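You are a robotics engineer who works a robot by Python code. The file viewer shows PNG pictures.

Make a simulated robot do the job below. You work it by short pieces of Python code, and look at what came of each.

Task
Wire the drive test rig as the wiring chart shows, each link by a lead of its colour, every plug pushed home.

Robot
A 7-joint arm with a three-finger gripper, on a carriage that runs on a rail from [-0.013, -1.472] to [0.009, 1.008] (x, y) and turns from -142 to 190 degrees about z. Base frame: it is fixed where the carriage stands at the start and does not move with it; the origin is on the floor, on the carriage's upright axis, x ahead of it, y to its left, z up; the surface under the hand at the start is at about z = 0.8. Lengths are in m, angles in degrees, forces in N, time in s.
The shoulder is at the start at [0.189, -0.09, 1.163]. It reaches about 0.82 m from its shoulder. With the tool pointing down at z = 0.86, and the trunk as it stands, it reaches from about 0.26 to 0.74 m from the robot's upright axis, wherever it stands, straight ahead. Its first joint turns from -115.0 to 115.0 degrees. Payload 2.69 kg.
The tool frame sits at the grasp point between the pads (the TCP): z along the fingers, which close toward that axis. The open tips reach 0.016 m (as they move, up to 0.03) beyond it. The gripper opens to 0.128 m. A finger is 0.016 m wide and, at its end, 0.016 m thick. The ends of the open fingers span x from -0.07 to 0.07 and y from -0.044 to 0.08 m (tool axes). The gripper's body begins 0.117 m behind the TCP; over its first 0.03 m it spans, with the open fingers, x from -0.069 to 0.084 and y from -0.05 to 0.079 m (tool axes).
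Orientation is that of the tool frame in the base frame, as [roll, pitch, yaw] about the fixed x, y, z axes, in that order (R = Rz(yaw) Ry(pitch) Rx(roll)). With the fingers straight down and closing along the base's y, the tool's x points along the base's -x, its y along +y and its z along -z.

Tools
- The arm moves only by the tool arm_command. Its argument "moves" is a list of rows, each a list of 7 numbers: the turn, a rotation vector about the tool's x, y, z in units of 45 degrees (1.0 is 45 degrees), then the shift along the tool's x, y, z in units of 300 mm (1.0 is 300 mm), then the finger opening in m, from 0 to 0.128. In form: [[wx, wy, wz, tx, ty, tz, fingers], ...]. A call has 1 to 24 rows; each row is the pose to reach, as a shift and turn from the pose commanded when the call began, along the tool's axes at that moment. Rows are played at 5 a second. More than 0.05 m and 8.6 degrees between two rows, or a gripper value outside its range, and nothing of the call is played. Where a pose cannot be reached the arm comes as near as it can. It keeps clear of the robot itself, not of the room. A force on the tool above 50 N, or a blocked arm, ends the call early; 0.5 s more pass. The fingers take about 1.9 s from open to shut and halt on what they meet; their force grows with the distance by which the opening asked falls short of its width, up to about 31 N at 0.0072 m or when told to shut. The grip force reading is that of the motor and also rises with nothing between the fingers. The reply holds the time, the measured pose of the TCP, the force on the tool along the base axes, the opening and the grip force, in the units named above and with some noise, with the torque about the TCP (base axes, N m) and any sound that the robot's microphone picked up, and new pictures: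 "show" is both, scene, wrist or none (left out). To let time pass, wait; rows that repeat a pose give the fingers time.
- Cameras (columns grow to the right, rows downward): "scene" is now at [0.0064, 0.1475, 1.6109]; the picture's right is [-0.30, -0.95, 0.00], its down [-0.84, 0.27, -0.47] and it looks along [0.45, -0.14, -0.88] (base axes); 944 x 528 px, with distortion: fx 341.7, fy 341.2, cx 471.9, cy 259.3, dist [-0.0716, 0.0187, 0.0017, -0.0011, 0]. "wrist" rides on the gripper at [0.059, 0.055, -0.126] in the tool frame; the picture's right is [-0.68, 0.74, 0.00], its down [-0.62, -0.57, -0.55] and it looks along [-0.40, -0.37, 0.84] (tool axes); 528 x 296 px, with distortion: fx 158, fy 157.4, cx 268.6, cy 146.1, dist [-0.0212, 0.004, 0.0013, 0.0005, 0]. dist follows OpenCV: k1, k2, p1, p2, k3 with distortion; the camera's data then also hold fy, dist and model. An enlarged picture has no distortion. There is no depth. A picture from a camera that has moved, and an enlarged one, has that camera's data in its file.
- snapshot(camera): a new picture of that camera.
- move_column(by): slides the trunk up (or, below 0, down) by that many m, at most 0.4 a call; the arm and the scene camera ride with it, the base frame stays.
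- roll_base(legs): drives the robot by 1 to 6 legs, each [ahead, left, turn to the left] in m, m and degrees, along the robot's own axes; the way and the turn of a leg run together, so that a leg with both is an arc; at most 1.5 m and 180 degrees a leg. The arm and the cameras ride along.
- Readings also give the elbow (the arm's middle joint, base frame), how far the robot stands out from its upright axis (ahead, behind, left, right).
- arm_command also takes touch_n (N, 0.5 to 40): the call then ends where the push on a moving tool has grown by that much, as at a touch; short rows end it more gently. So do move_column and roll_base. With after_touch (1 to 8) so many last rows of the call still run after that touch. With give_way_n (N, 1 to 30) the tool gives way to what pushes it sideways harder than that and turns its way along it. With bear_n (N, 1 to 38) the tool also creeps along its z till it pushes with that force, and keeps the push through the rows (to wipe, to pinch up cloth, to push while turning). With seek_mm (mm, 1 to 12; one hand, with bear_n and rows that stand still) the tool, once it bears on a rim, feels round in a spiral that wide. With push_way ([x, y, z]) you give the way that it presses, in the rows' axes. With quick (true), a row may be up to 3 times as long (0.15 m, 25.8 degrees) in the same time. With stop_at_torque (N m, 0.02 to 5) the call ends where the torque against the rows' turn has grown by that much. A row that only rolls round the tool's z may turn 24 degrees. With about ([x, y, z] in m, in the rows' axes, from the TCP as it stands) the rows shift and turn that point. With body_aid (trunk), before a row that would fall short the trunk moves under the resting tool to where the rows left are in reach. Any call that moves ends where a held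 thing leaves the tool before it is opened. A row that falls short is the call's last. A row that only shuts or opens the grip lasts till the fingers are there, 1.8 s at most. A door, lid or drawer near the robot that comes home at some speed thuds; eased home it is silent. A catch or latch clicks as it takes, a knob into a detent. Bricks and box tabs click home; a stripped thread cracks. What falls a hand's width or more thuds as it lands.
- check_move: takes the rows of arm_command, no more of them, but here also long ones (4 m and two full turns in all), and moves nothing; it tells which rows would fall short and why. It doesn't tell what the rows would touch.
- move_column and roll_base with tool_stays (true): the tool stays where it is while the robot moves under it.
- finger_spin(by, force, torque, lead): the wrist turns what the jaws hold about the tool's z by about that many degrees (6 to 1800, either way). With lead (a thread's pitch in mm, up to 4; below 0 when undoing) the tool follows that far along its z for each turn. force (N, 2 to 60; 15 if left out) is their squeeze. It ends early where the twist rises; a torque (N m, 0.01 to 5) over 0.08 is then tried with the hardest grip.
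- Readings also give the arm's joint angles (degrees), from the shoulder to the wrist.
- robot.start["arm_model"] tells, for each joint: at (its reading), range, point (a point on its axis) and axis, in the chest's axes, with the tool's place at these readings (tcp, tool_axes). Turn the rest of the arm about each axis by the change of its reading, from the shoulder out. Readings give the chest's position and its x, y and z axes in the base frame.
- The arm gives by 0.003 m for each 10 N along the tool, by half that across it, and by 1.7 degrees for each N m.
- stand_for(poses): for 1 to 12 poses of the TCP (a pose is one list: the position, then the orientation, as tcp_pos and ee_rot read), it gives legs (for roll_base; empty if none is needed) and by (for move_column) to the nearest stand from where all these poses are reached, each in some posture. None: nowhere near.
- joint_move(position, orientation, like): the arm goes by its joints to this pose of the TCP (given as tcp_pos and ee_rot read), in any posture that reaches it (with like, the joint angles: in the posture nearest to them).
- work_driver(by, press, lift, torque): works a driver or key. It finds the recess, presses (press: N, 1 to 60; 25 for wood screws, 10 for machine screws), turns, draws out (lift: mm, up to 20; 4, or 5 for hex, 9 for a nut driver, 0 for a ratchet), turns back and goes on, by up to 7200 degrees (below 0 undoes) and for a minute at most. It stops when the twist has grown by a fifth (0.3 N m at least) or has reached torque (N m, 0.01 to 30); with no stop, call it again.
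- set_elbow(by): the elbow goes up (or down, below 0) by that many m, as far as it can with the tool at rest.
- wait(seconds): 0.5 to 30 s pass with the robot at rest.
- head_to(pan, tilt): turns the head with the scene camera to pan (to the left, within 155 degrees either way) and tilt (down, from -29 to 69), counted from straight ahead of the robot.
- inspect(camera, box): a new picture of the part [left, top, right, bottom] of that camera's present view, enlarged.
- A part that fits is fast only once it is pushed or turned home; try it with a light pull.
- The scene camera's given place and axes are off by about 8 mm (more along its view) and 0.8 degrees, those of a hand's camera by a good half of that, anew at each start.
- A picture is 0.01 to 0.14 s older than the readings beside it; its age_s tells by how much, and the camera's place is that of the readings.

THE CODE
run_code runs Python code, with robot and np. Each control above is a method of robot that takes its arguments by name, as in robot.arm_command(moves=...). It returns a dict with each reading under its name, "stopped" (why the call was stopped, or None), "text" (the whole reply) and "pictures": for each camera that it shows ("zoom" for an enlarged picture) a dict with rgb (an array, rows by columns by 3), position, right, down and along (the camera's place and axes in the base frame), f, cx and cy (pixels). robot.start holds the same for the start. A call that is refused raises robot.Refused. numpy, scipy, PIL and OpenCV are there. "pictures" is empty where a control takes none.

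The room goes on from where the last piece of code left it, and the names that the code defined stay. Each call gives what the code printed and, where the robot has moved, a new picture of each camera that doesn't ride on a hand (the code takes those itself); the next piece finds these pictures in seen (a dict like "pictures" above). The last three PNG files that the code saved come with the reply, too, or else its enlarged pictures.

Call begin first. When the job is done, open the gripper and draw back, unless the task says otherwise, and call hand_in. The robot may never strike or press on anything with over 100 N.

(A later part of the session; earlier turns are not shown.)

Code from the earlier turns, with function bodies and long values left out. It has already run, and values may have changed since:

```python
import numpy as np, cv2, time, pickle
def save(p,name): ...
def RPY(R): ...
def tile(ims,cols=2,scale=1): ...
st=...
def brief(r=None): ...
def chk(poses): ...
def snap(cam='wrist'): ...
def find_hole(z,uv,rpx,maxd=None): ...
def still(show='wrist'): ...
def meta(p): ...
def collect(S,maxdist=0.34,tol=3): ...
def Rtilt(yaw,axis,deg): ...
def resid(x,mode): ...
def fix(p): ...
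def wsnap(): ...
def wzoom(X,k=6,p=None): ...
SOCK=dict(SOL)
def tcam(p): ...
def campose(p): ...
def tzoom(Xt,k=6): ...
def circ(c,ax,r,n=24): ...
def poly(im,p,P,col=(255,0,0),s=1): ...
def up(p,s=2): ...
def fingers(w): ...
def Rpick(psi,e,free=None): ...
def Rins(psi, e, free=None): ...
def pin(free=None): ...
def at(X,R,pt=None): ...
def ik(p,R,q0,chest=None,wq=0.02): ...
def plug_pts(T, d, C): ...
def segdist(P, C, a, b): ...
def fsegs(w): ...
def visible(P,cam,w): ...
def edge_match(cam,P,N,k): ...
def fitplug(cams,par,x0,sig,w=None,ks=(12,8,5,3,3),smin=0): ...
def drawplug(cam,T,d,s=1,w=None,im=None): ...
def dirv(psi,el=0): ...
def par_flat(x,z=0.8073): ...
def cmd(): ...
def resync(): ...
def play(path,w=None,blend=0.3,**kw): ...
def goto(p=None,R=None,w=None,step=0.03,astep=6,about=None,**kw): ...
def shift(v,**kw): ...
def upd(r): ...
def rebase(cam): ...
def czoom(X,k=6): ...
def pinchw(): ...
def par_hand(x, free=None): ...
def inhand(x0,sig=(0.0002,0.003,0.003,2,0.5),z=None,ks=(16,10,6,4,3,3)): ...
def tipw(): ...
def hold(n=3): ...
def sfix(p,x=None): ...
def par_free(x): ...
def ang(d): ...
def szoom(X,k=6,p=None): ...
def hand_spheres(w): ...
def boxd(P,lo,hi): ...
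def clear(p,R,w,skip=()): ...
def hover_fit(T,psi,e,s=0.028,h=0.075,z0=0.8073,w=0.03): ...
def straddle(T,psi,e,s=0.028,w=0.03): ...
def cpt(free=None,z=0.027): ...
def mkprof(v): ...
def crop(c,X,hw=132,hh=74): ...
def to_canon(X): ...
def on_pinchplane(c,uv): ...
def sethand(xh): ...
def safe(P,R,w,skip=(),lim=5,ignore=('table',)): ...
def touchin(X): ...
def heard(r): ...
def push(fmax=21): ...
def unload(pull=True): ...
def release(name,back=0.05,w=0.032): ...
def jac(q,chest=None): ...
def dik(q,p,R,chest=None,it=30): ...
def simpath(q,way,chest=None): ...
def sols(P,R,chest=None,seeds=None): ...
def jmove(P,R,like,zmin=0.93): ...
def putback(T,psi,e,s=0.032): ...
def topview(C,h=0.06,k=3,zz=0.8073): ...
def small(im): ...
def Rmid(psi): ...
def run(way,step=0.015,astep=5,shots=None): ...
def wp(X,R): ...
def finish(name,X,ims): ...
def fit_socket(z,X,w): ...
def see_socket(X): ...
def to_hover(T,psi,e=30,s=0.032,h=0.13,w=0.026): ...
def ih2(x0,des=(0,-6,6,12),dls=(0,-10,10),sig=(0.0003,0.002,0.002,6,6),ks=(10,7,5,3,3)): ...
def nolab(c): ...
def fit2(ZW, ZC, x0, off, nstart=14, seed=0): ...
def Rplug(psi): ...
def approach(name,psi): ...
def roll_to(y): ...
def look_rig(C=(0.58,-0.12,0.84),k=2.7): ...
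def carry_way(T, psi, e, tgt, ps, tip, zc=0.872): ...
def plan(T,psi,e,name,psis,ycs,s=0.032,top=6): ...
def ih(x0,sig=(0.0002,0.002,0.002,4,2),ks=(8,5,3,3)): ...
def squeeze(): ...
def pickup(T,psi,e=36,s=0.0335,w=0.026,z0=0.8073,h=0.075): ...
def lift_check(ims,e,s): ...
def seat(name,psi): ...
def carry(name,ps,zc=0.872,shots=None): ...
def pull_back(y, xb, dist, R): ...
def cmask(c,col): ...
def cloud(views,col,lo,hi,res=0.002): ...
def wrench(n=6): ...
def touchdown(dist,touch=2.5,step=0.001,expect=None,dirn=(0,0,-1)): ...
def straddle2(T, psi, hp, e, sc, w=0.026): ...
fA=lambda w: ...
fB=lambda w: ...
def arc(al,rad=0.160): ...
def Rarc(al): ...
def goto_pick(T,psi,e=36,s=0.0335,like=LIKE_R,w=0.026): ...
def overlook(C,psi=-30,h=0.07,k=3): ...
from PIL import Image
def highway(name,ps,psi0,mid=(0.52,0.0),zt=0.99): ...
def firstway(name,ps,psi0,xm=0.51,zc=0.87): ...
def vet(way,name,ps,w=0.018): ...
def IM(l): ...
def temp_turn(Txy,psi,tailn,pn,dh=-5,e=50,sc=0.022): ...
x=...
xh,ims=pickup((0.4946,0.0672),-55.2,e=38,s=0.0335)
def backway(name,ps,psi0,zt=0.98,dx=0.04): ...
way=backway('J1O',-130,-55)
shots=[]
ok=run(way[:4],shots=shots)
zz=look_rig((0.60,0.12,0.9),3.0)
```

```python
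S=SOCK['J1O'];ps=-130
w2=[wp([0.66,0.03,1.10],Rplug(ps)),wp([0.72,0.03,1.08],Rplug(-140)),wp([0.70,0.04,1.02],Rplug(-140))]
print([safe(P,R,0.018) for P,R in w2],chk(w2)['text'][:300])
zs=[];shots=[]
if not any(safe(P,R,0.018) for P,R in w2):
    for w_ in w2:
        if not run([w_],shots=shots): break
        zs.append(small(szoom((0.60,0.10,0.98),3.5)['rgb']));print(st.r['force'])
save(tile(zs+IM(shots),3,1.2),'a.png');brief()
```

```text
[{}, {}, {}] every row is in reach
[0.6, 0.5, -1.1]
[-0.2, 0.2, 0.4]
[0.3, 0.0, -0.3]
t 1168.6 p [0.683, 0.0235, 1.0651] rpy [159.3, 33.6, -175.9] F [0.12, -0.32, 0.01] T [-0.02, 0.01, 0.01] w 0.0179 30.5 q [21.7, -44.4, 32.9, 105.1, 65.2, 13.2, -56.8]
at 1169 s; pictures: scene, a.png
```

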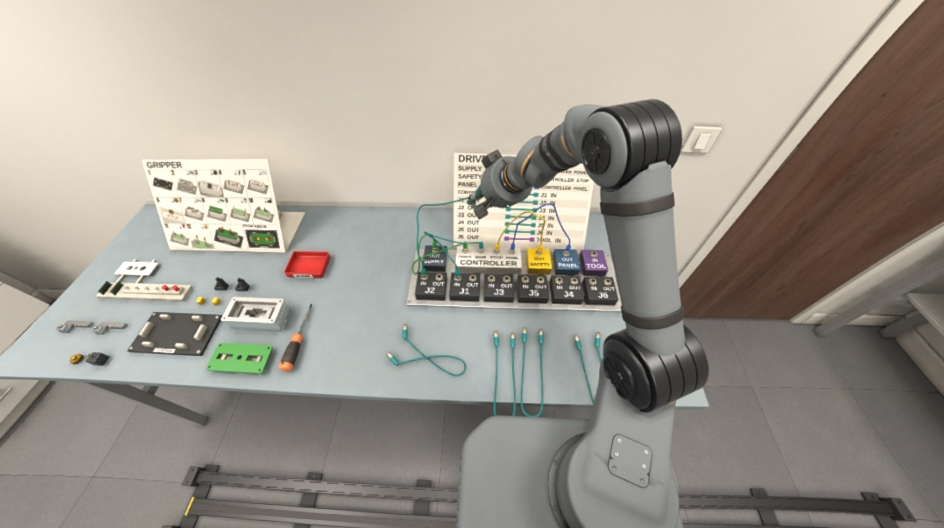

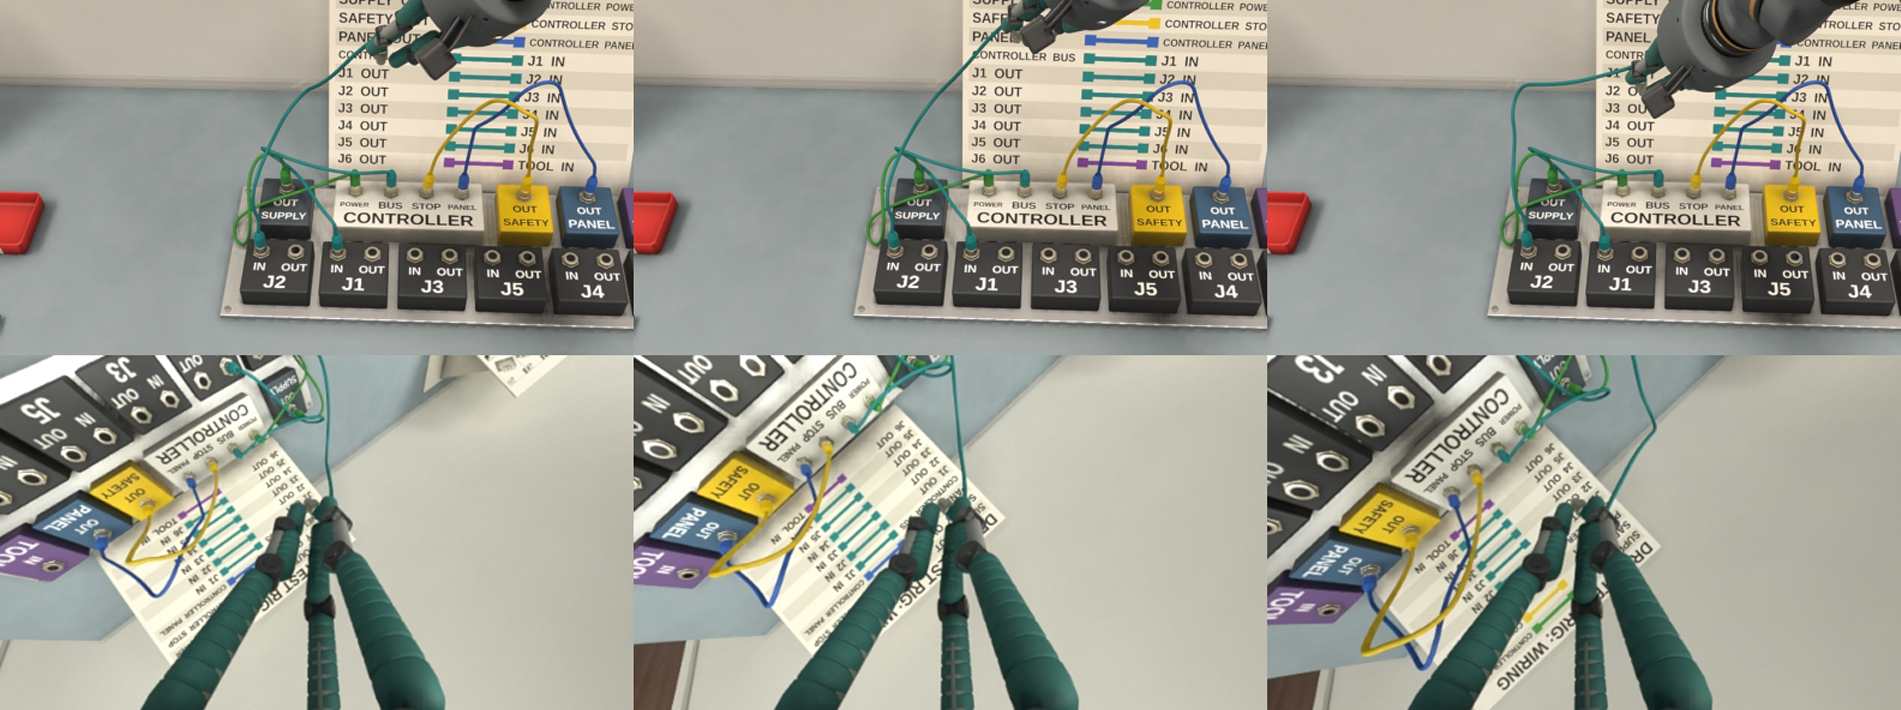

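```python
w2=[wp([0.665,0.035,0.95],Rplug(-135)),wp([0.635,0.038,0.905],Rplug(-130)),wp(S+[0,0,0.027],Rplug(-130))]
zs=[];shots=[]
if vet(w2,'J1O',-130):
    for w_ in w2:
        if not run([w_],shots=shots): break
        zs.append(small(szoom((0.60,0.10,0.92),3.5)['rgb']));print(st.r['force'])
save(tile(zs+IM(shots),3,1.2),'a.png');brief()
```

```text
-130 [  84. -113.   71.   76.  100.   16.  -97.] 0.0001 22 12 [{}, {}, {}] {'front': (2, 0)} every row is in reach
[0.2, -0.4, -0.6]
[0.0, -0.1, -0.4]
[-0.4, -0.1, -0.5]
t 1175.1 p [0.5796, 0.0206, 0.9213] rpy [158.9, 33.3, -166.2] F [-0.29, 0.13, -0.03] T [-0.02, -0.02, 0.02] w 0.0179 30.5 q [80.2, -109.5, 63.7, 82.2, 98.2, 15.3, -94.1]
at 1175 s; pictures: scene, a.png
```

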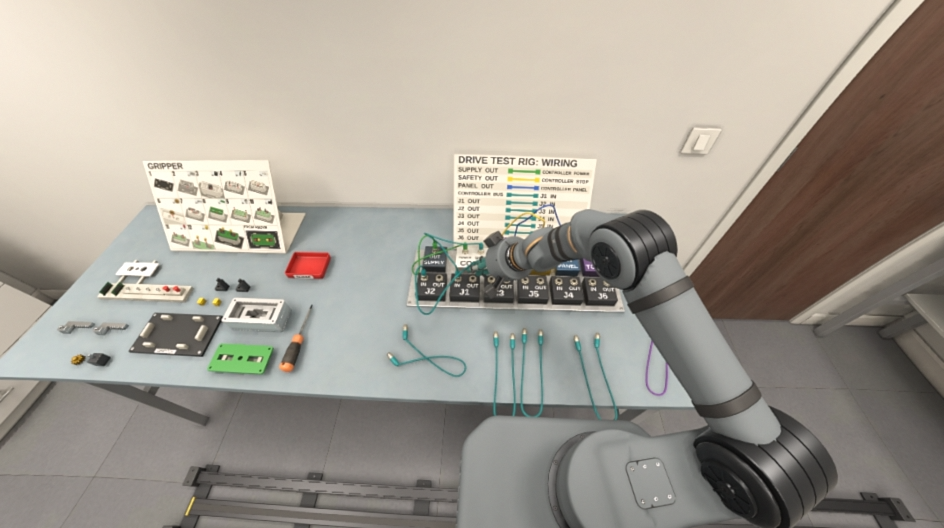

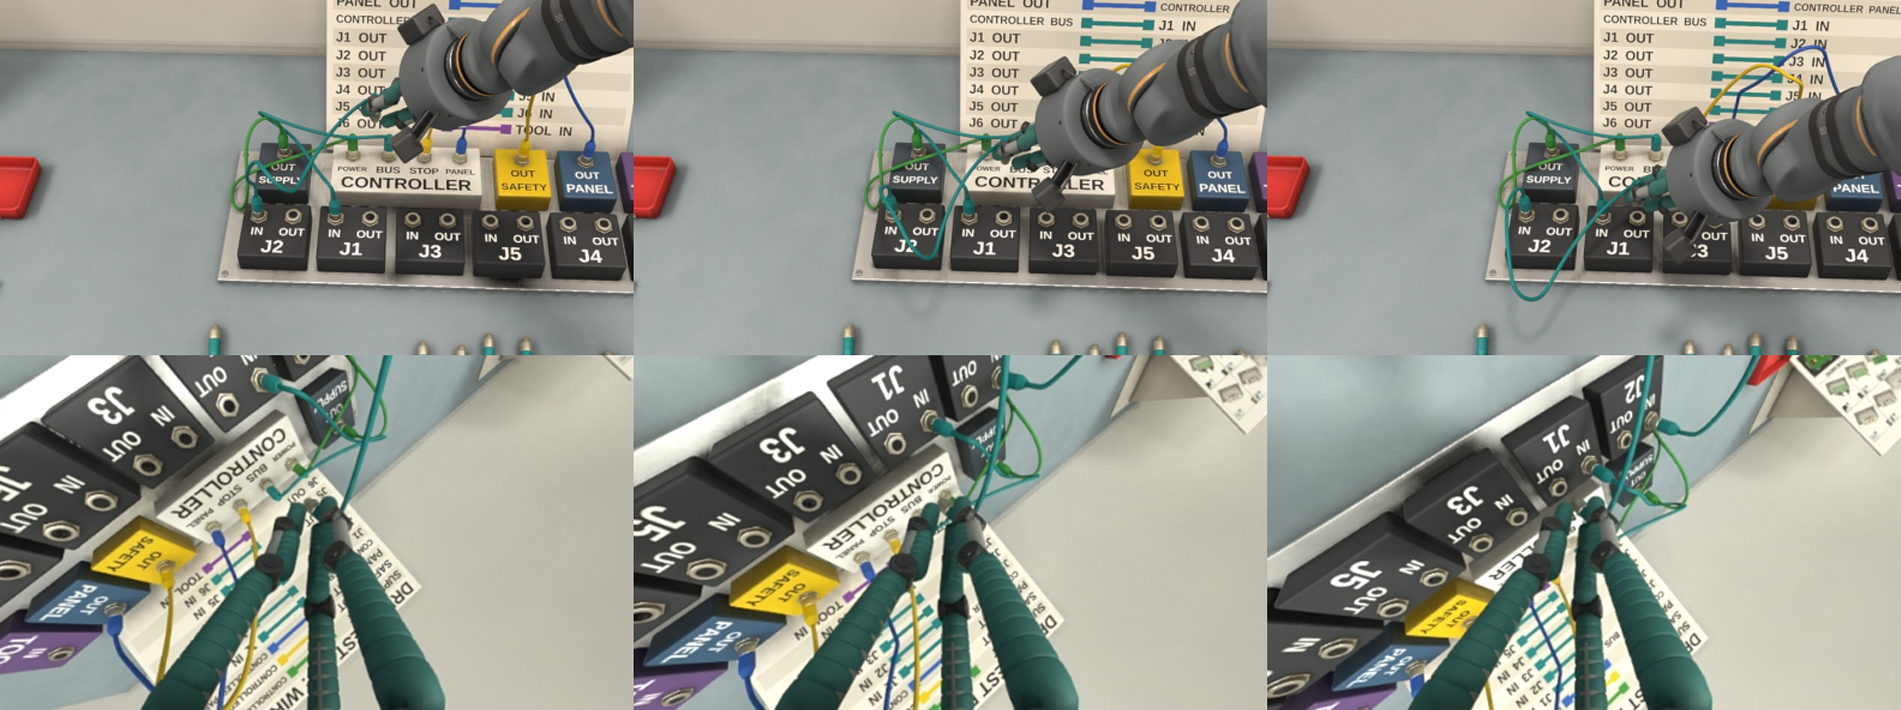

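```python
ok,ims=seat('J1O',-130);print(ok);brief()
if ok:
    shift([-0.02,-0.05,0.05]);shift([-0.03,-0.05,0.05]);upd(robot.wait(seconds=2))
ims.append(snap());save(tile(IM(ims),2,1.3),'a.png')
zz=look_rig((0.52,0.08,0.84),3.5);Image.fromarray(zz['rgb']).save('b.png');brief()
```

```text
inhand [-0.     -0.0039  0.0332 40.0712 -1.1984] 47 0.94 tip [-0.0007  0.0098  0.0499] contact s 0.0285 margin 0.0061 | 2nd [40.4317 -0.632 ] 0.94
hole [0.5955 0.0384 0.848 ] rim (np.int64(72), array([0.5955, 0.0381, 0.848 ]), np.int64(80))
STOPPED: stopped in row 8: the force on the tool changed by as much as was aske
touch tip [0.5949 0.0381 0.8469] [-0.7, -0.1, -0.5]
SOUND heard: snap
push True -1.1/1.6 -1.7/3.5 -2.1/4.9 -2.3/6.8 -2.4/6.6 -4.1/8.6 -4.5/10.0 -4.6/10.8 -7.6/9.1 -8.1/8.5 -8.7/9.8 -8.7/11.5 [-1.88  0.33 11.52]
unload -8.6/8.8 -8.7/4.8 -8.6/3.3 -8.7/1.5 -8.6/0.4 -8.6/-1.5 -8.7/-4.2
True
t 1195.8 p [0.5577, -0.0065, 0.9236] rpy [158.5, 34.1, -166.4] F [0.6, 0.0, 0.7] T [-0.01, -0.02, 0.0] w 0.0315 0.0 q [92.6, -118.0, 63.0, 83.4, 97.1, 18.3, -97.8]
t 1200.9 p [0.5067, -0.1047, 1.0228] rpy [158.5, 34.0, -166.3] F [0.3, -0.7, -0.3] T [0.01, 0.04, 0.04] w 0.0315 0.0 q [97.8, -111.1, 40.2, 108.4, 88.4, 26.0, -103.5]
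at 1201 s; pictures: scene, a.png, b.png
```

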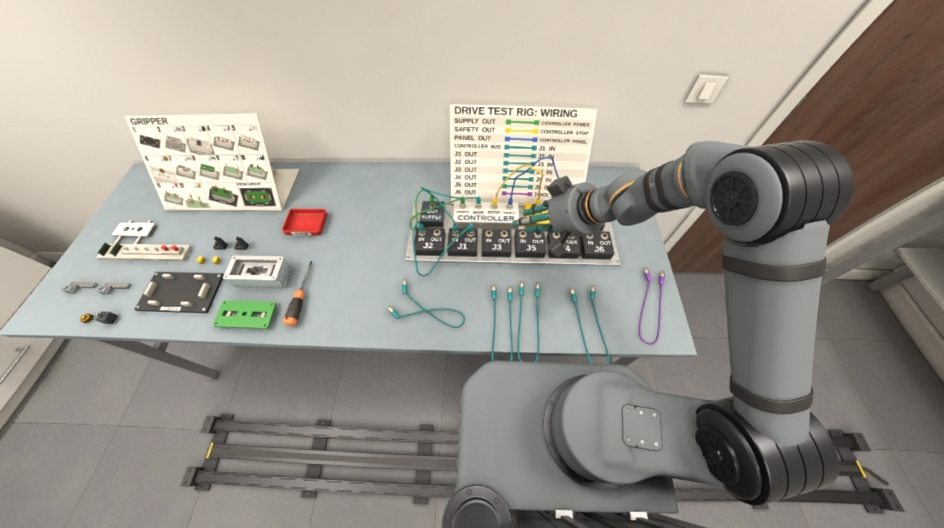

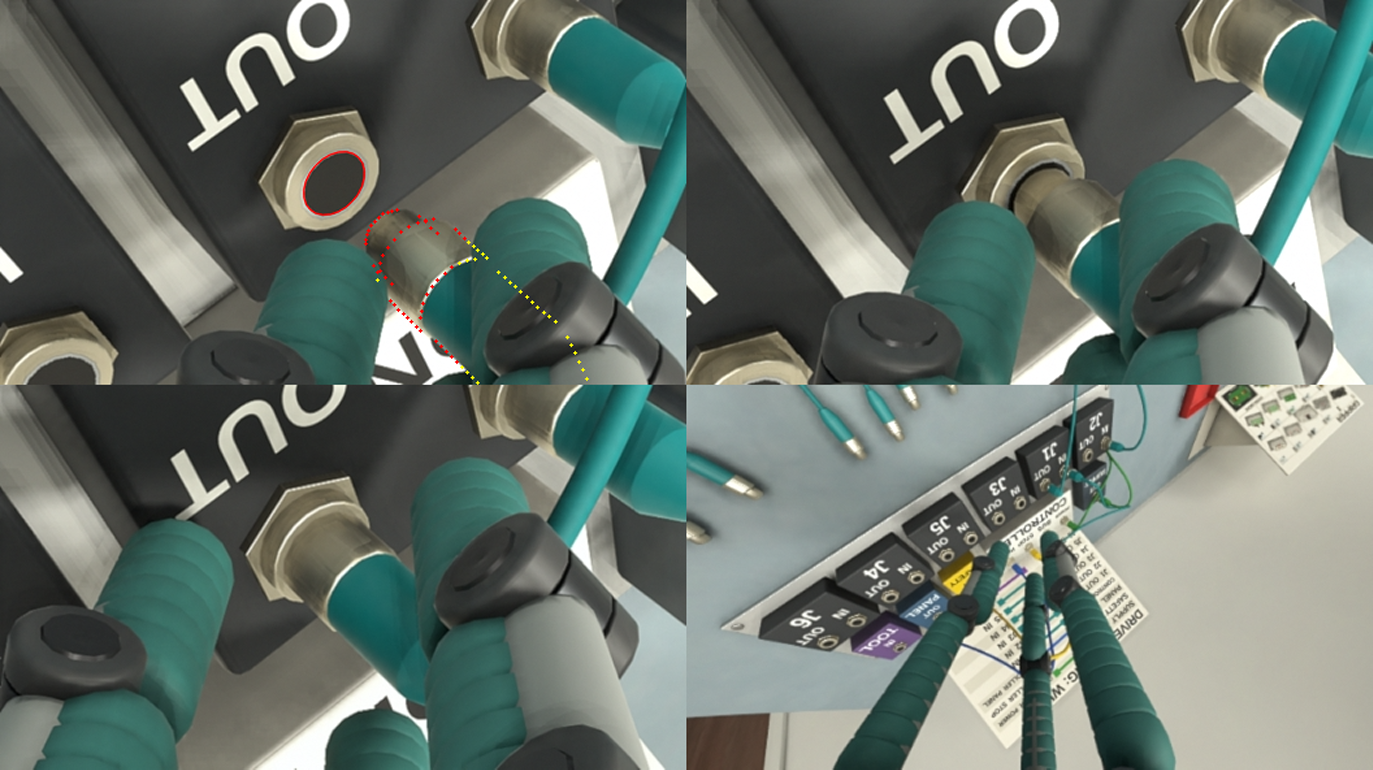

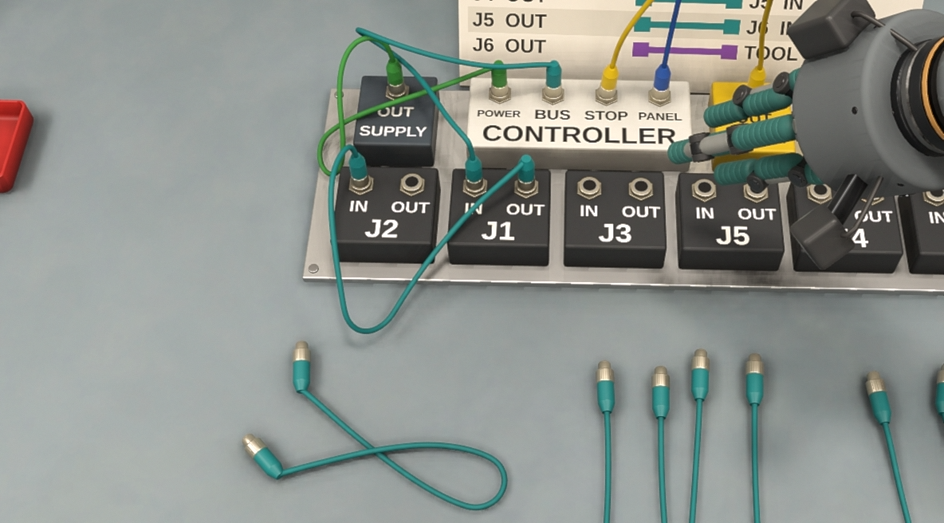

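```python
P=np.array([0.47,-0.08,1.06]);R=Rins(-60,0)
print(chk([(P,R)])['text'][:200])
goto(P,R,w=0.026,astep=7);brief()
roll_to(-0.37)
z,im=overlook((0.37,-0.11),psi=-30,h=0.15,k=1.5);brief()
Image.fromarray(im).resize((im.shape[1]*2,im.shape[0]*2),Image.LANCZOS).save('a.png')
```

```text
every row is in reach
t 1203.7 p [0.4702, -0.0796, 1.0604] rpy [-179.9, 0.0, -90.1] F [-0.6, 0.3, 0.3] T [-0.02, -0.04, 0.0] w 0.0257 0.0 q [33.0, -65.0, 20.8, 113.0, -14.3, 53.8, -73.4]
[-0.0038, -0.3665, -1.4]
t 1209.8 p [0.3759, -0.0836, 0.9593] rpy [180.0, -0.2, -60.1] F [0.19, 0.03, -0.27] T [0.0, 0.0, -0.01] w 0.0257 0.0 q [12.2, -76.3, 39.6, 108.3, -9.8, 37.5, -66.7]
at 1210 s; pictures: scene, a.png
```

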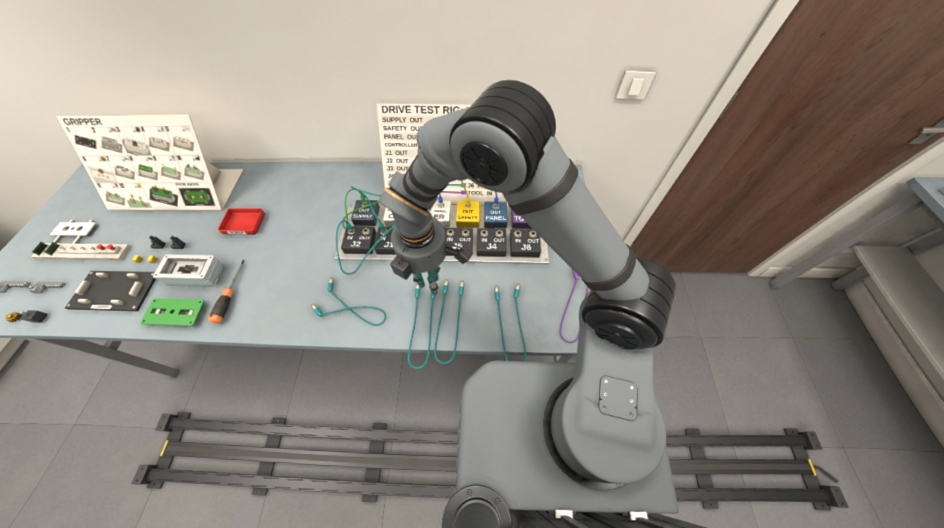

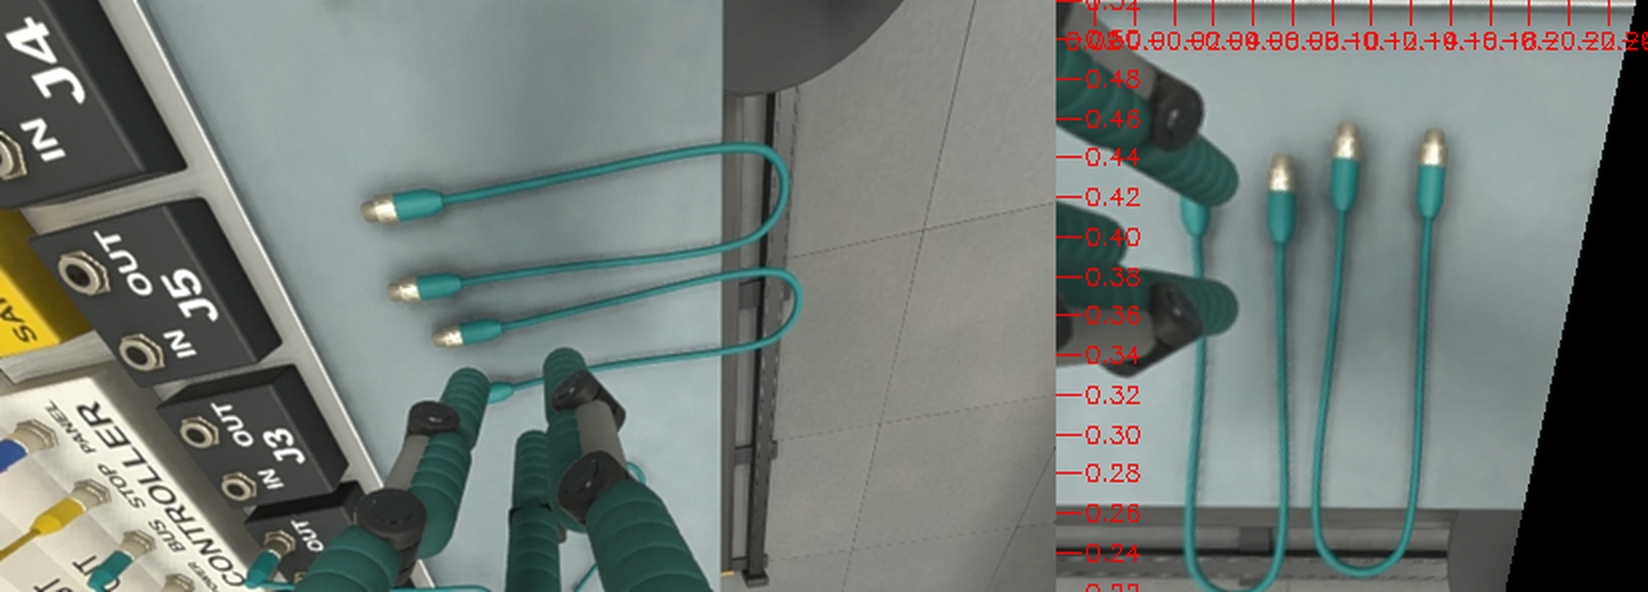

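```python
def slide(xy,v,R):
    P=np.array([xy[0],xy[1],0.86]);v=np.array([v[0],v[1],0.]);c=chk([(P,R),(P+[0,0,-0.035],R),(P+v+[0,0,-0.035],R)])
    if 'every row' not in c['text']: print(c['text'][:300]);return
    goto(P+[0,0,0.04],R,w=0.003);hold(4);goto(P+[0,0,-0.02],step=0.012);shift([0,0,-0.017],step=0.001,touch_n=2.5,blend=0);print(st.cp)
    if st.cp[2]<0.8315:
        shift([0,0,0.0008],blend=0);shift(v,step=0.005,touch_n=5,blend=0);print(st.cp);shift(-0.004*v/np.linalg.norm(v)+[0,0,0.005])
    shift([0,0,0.05],step=0.012)
slide((0.36,-0.124),(0,-0.066),Rins(-30,0))
z,im=overlook((0.38,-0.12),psi=-30,h=0.15,k=1.5);brief()
Image.fromarray(im).resize((im.shape[1]*2,im.shape[0]*2),Image.LANCZOS).save('a.png')
```

```text
STOPPED: stopped in row 17: the force on the tool changed by as much as was ask
[ 0.3613 -0.1234  0.8275]
[ 0.3613 -0.1894  0.8283]
t 1225.6 p [0.3878, -0.092, 0.9582] rpy [-179.9, 0.3, -60.1] F [-0.02, 0.23, 0.17] T [-0.01, -0.02, 0.01] w 0.0255 0.0 q [14.8, -76.8, 38.3, 107.4, -9.8, 39.5, -69.8]
at 1226 s; pictures: scene, a.png
```

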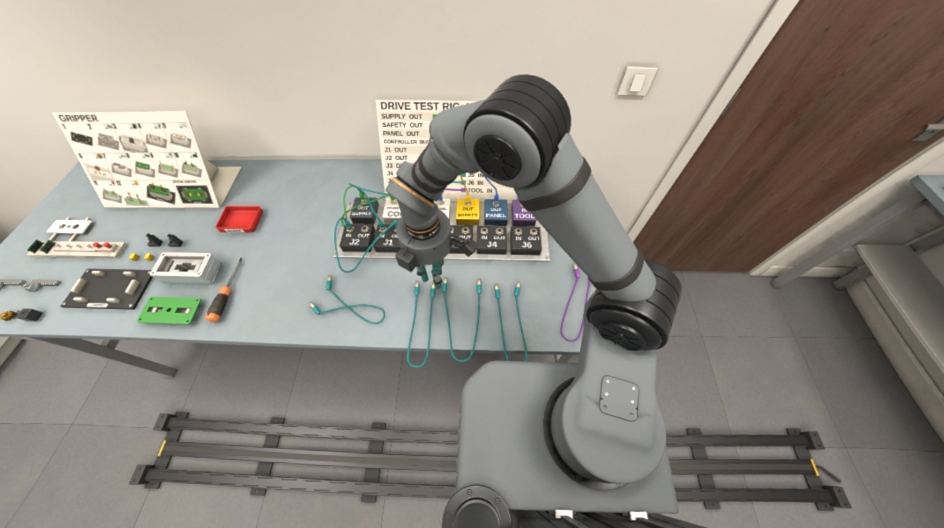

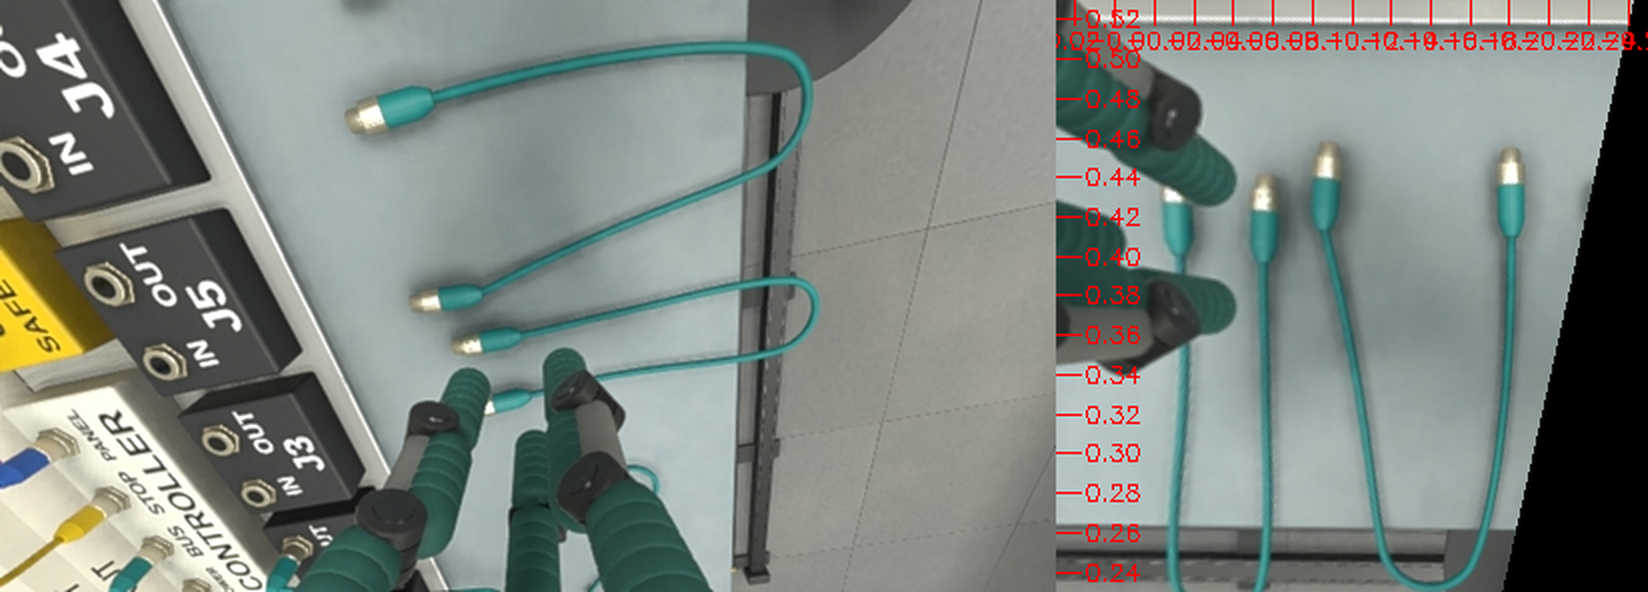

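```python
slide((0.37,-0.097),(0,-0.052),Rins(-30,0))
z,im=overlook((0.40,-0.10),psi=-30,h=0.15,k=1.5);brief()
Image.fromarray(im).resize((im.shape[1]*2,im.shape[0]*2),Image.LANCZOS).save('a.png')
```

```text
STOPPED: stopped in row 17: the force on the tool changed by as much as was ask
[ 0.3695 -0.098   0.8275]
[ 0.3695 -0.15    0.8283]
t 1240.6 p [0.4085, -0.0731, 0.9593] rpy [-180.0, 0.2, -60.0] F [-0.03, -0.2, -0.07] T [0.0, 0.0, 0.01] w 0.0261 0.0 q [10.0, -70.1, 40.3, 102.9, -10.7, 42.6, -72.6]
at 1241 s; pictures: scene, a.png
```

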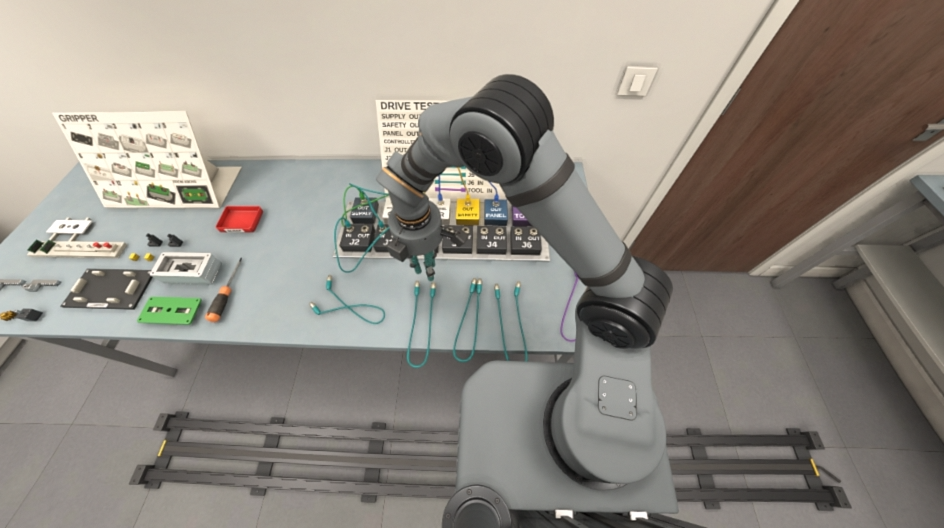

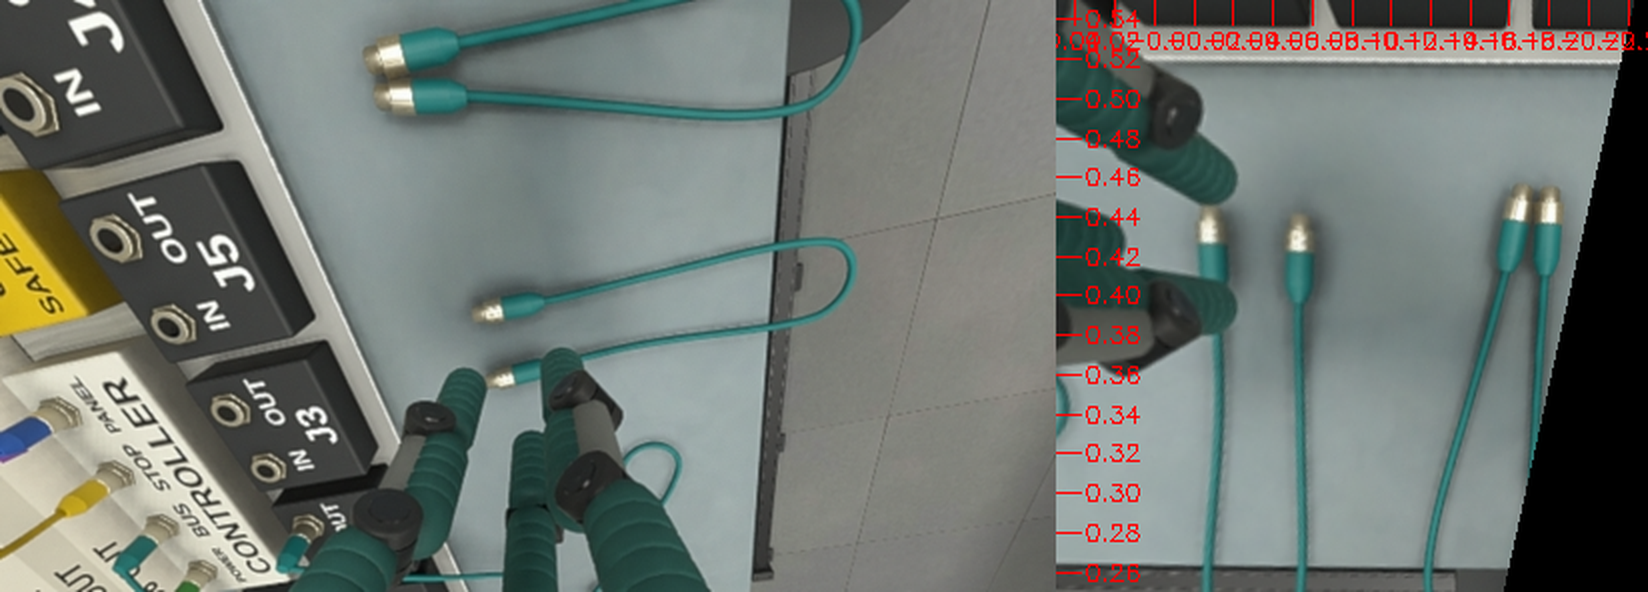

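```python
shift([0,0,0.06])
T=np.array([0.446,-0.029,0.8073]);R=Rpick(0,36);P=at(T-0.0335*dirv(0),R)
Q,err,m=simpath(np.array(st.r['joint angles']),[(st.cp,st.cR),(P+[0,0,0.17],R),(P,R)]);print(np.round(Q[-1]),err,m.min(),np.abs(Q[:,5]).min())
assert to_hover(T,1,e=36,s=0.0335,h=0.17)
xh,ims=pickup(T,1)
brief();shots=[]
if xh is not None and st.margin>0.004:
    way=firstway('J3I',-78,1,xm=0.49)
    if vet(way,'J3I',-78): ok=run(way,shots=shots);brief()
save(tile(IM(ims+shots),3,1.1),'a.png')
```

```text
[ -0. -98.  81.  94. -97.  64.   6.] 6.146052006356822e-05 34.93439554278021 48.159799505198414
t 1243.6 p [0.3996, -0.0291, 0.9977] rpy [-145.6, -44.6, -43.2] F [-0.7, -0.3, 0.0] T [0.02, 0.04, -0.01] w 0.0261 0.1 q [7.3, -104.9, 51.8, 107.7, -89.9, 68.6, -13.3]
fit [ 0.4463 -0.0286  2.1754] 84 0.9642857142857143
STOPPED: stopped in row 17: the force on the tool changed by as much as was ask
pinch rel [0.0011 0.0019 0.0044] [0.5, 0.8, 0.9]
STOPPED: stopped in row 5: the force on the tool changed by as much as was aske
w 0.0179 31.1 touch z 0.8122 [0.53, -0.97, 6.0] [-0.1, -0.89, 3.1]
inhand [-0.0001 -0.0036  0.0341 37.0091 -0.0419] 47 0.96 tip [-0.0001  0.0091  0.0514] contact s 0.0294 margin 0.0082 | 2nd [37.084   0.1579] 0.96
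t 1257.9 p [0.3992, -0.029, 0.8545] rpy [-145.5, -44.4, -42.2] F [-0.02, 0.21, -0.07] T [0.03, -0.03, 0.05] w 0.0179 30.4 q [5.6, -103.6, 77.5, 95.4, -98.0, 64.2, 3.9]
-78 [   1.  -25.   73.   70.   42.   53. -107.] 0.0002 31 23 [{}, {}, {}, {}] {'front': (4, 0)} every row is in reach
t 1268.7 p [0.5991, -0.0384, 0.9216] rpy [159.3, 31.5, -113.7] F [-0.06, 0.01, -0.49] T [-0.01, -0.03, 0.0] w 0.0179 31.2 q [4.7, -29.4, 67.4, 71.4, 38.9, 55.2, -103.1]
at 1269 s; pictures: scene, a.png
```

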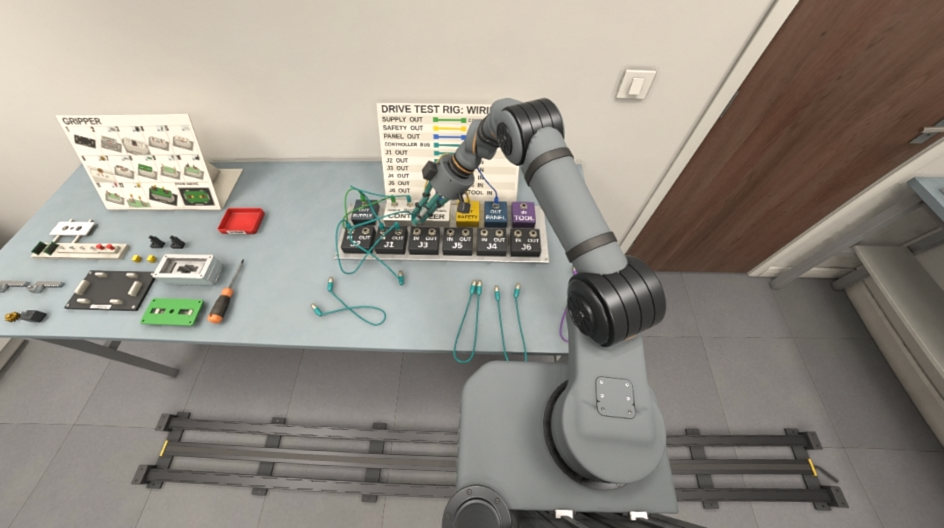

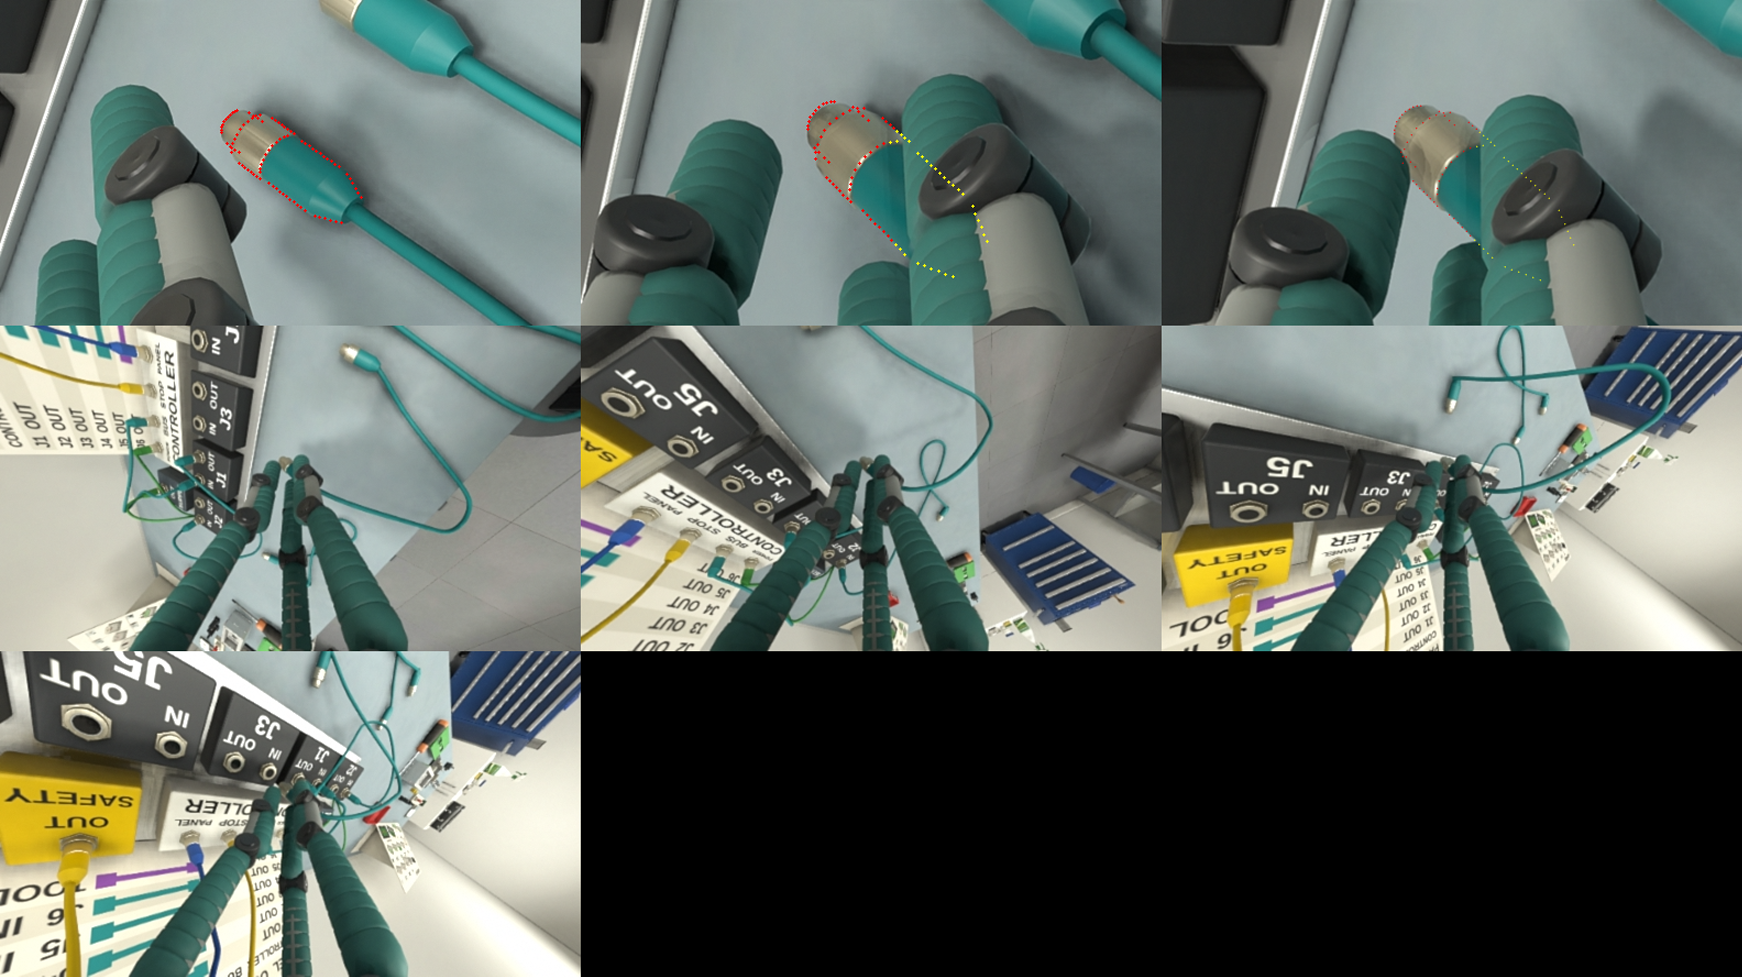

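```python
ok,ims=seat('J3I',-78);print(ok);brief()
if ok:
    shift([-0.04,-0.03,0.04]);shift([-0.06,-0.03,0.03]);upd(robot.wait(seconds=2))
ims.append(snap());save(tile(IM(ims),2,1.3),'a.png')
zz=look_rig((0.52,0.08,0.84),3.8);Image.fromarray(zz['rgb']).save('b.png')
```

```text
inhand [-0.0001 -0.0034  0.0336 38.3149 -0.5692] 48 0.88 tip [-0.0004  0.0096  0.0505] contact s 0.0293 margin 0.0072 | 2nd [38.0124 -0.6937] 0.84
hole [ 0.5938 -0.0154  0.848 ] rim (np.int64(74), array([ 0.5936, -0.0157,  0.848 ]), np.int64(79))
STOPPED: stopped in row 9: the force on the tool changed by as much as was aske
touch tip [ 0.5942 -0.0139  0.8467] [0.0, 0.4, -0.4]
SOUND heard: snap
push True -1.3/1.7 -1.4/4.3 -1.6/5.7 -2.9/7.2 -4.3/8.6 -4.5/8.5 -4.2/10.6 -6.4/9.7 -7.9/8.5 -8.1/10.3 -8.1/11.8 [-0.74  0.34 11.75]
unload -8.3/9.7 -8.2/4.3 -8.2/2.6 -8.3/0.3 -8.2/-1.7 -8.2/-3.5
True
t 1293.3 p [0.6039, -0.0683, 0.9259] rpy [159.5, 32.1, -113.9] F [0.6, 0.1, 0.2] T [-0.03, -0.04, 0.0] w 0.032 0.1 q [8.2, -30.2, 65.9, 74.0, 39.3, 55.8, -106.6]
at 1298 s; pictures: scene, a.png, b.png
```

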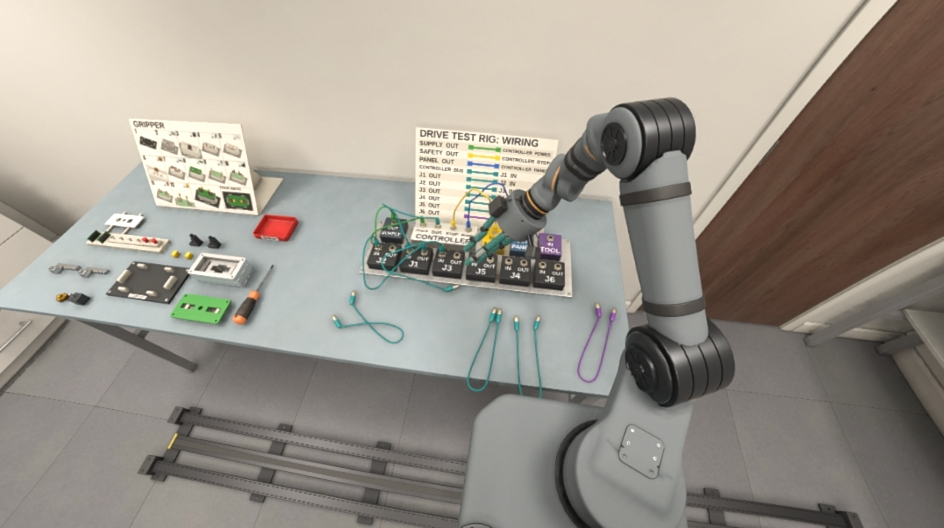

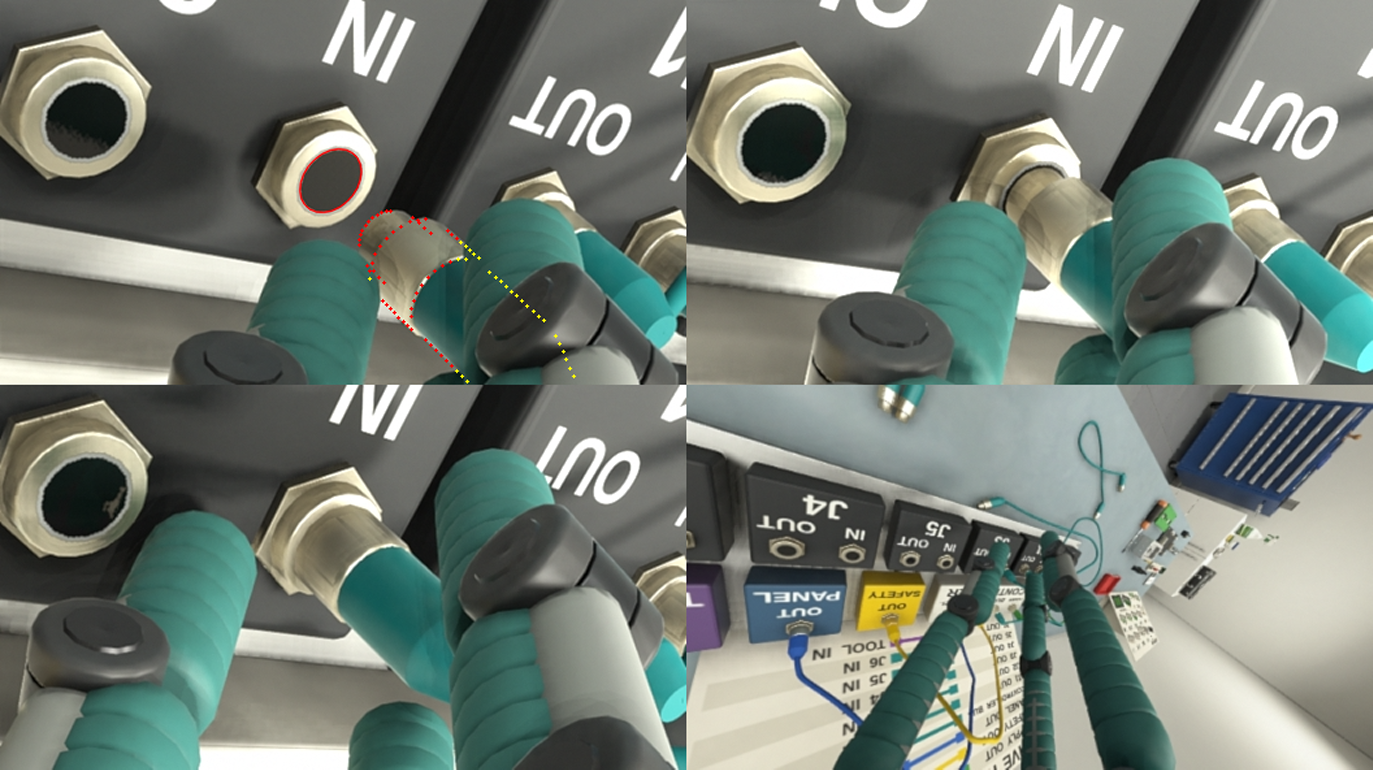

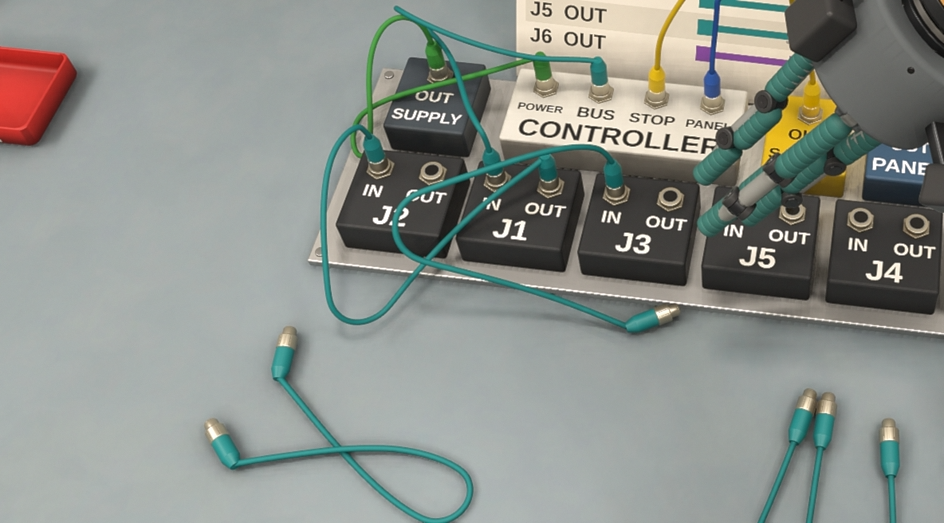

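```python
z,im=overlook((0.48,-0.06),psi=-45,h=0.07,k=3);brief()
def multifit(z,p0,n=8,sp=(0.005,0.005,10),seed=0):
    rng=np.random.default_rng(seed);best=None
    for k in range(n):
        p=np.array(p0,float)+(rng.normal(size=3)*sp if k else 0)
        x,nn,q=fitplug([z],par_flat,p,[.005,.005,10],st.r['gripper_width'])
        if best is None or nn*q*q>best[0]: best=(nn*q*q,x,nn,q)
    print('multifit',best[1:]);return best[1]
x=multifit(z,[0.515,-0.085,-55])
im[:,:528]=drawplug(z,*par_flat(x),w=0.026)
Image.fromarray(im).resize((im.shape[1]*2,im.shape[0]*2),Image.LANCZOS).save('a.png')
T,d=par_flat(x)
for e in (36,40):
    R=Rpick(x[2],e);print(e,clear(at(T-0.0335*d+[0,0,0.0045],R),R,0.024))
st.tip=par_hand([0,-0.0036,0.033,38,0])[0];st.dir=par_hand([0,-0.0036,0.033,38,0])[1];st.e=38
for ps in (-150,-165,-180,-195,-210): print(ps,clear(*wp(SOCK['J2O']-[0,0,0.012],Rplug(ps)),0.03))
res=plan(x[:2],x[2],38,'J2O',[-165,-180,-195],[-0.42,-0.37,-0.3,-0.22],s=0.0335,top=8)
```

```text
t 1302.2 p [0.4957, -0.0337, 0.959] rpy [-179.8, 0.3, -75.3] F [0.14, 0.01, 0.12] T [-0.01, -0.02, 0.0] w 0.0261 0.0 q [-12.5, -35.8, 46.6, 91.5, -12.5, 48.4, -70.7]
multifit (array([  0.5187,  -0.076 , -51.8709]), 87, 0.7241379310344828)
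36 {'table': (5, 0), 'plate': (3, 0)}
40 {'table': (5, 0), 'plate': (3, 0)}
-150 {'front': (2, 0), 'J2I': (16, 0), 'J1I': (5, 0)}
-165 {'front': (2, 0), 'J2I': (12, 0), 'J1I': (9, 0)}
-180 {'front': (2, 0), 'J2I': (8, 0), 'J1I': (16, 0)}
-195 {'front': (2, 0), 'J2I': (1, 0)}
-210 {'front': (2, 0), 'J2I': (-5, 0)}
(33, -0.37, -165, array([-29., -42.,  79.,  63., -71.,  91., -30.]), array([  2., -71.,  87.,  36., -60.,  49., 101.]))
(30, -0.37, -180, array([-29., -42.,  79.,  63., -71.,  91., -30.]), array([-15., -54.,  88.,  32., -62.,  62., 108.]))
(27, -0.3, -195, array([-15., -56.,  73.,  80., -69.,  82., -18.]), array([ -9., -59.,  87.,  35., -64.,  72., 116.]))
(25, -0.42, -165, array([-43., -27.,  86.,  46., -74., 100., -41.]), array([-15., -54.,  90.,  27., -57.,  53.,  95.]))
(21, -0.37, -195, array([-29., -42.,  79.,  63., -71.,  91., -30.]), array([-41., -24.,  92.,  23., -63.,  75., 107.]))
(20, -0.42, -180, array([-43., -27.,  86.,  46., -74., 100., -41.]), array([-38., -29.,  93.,  22., -60.,  65.,  99.]))
(19, -0.3, -195, array([ -1., -72.,  79.,  64., -69.,  92., -28.]), array([ -7., -63.,  93.,  22., -64.,  79., 108.]))
(15, -0.3, -180, array([ -1., -72.,  79.,  64., -69.,  92., -28.]), array([ 12., -82.,  92.,  24., -61.,  67., 102.]))
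at 1302 s; pictures: scene, a.png
```

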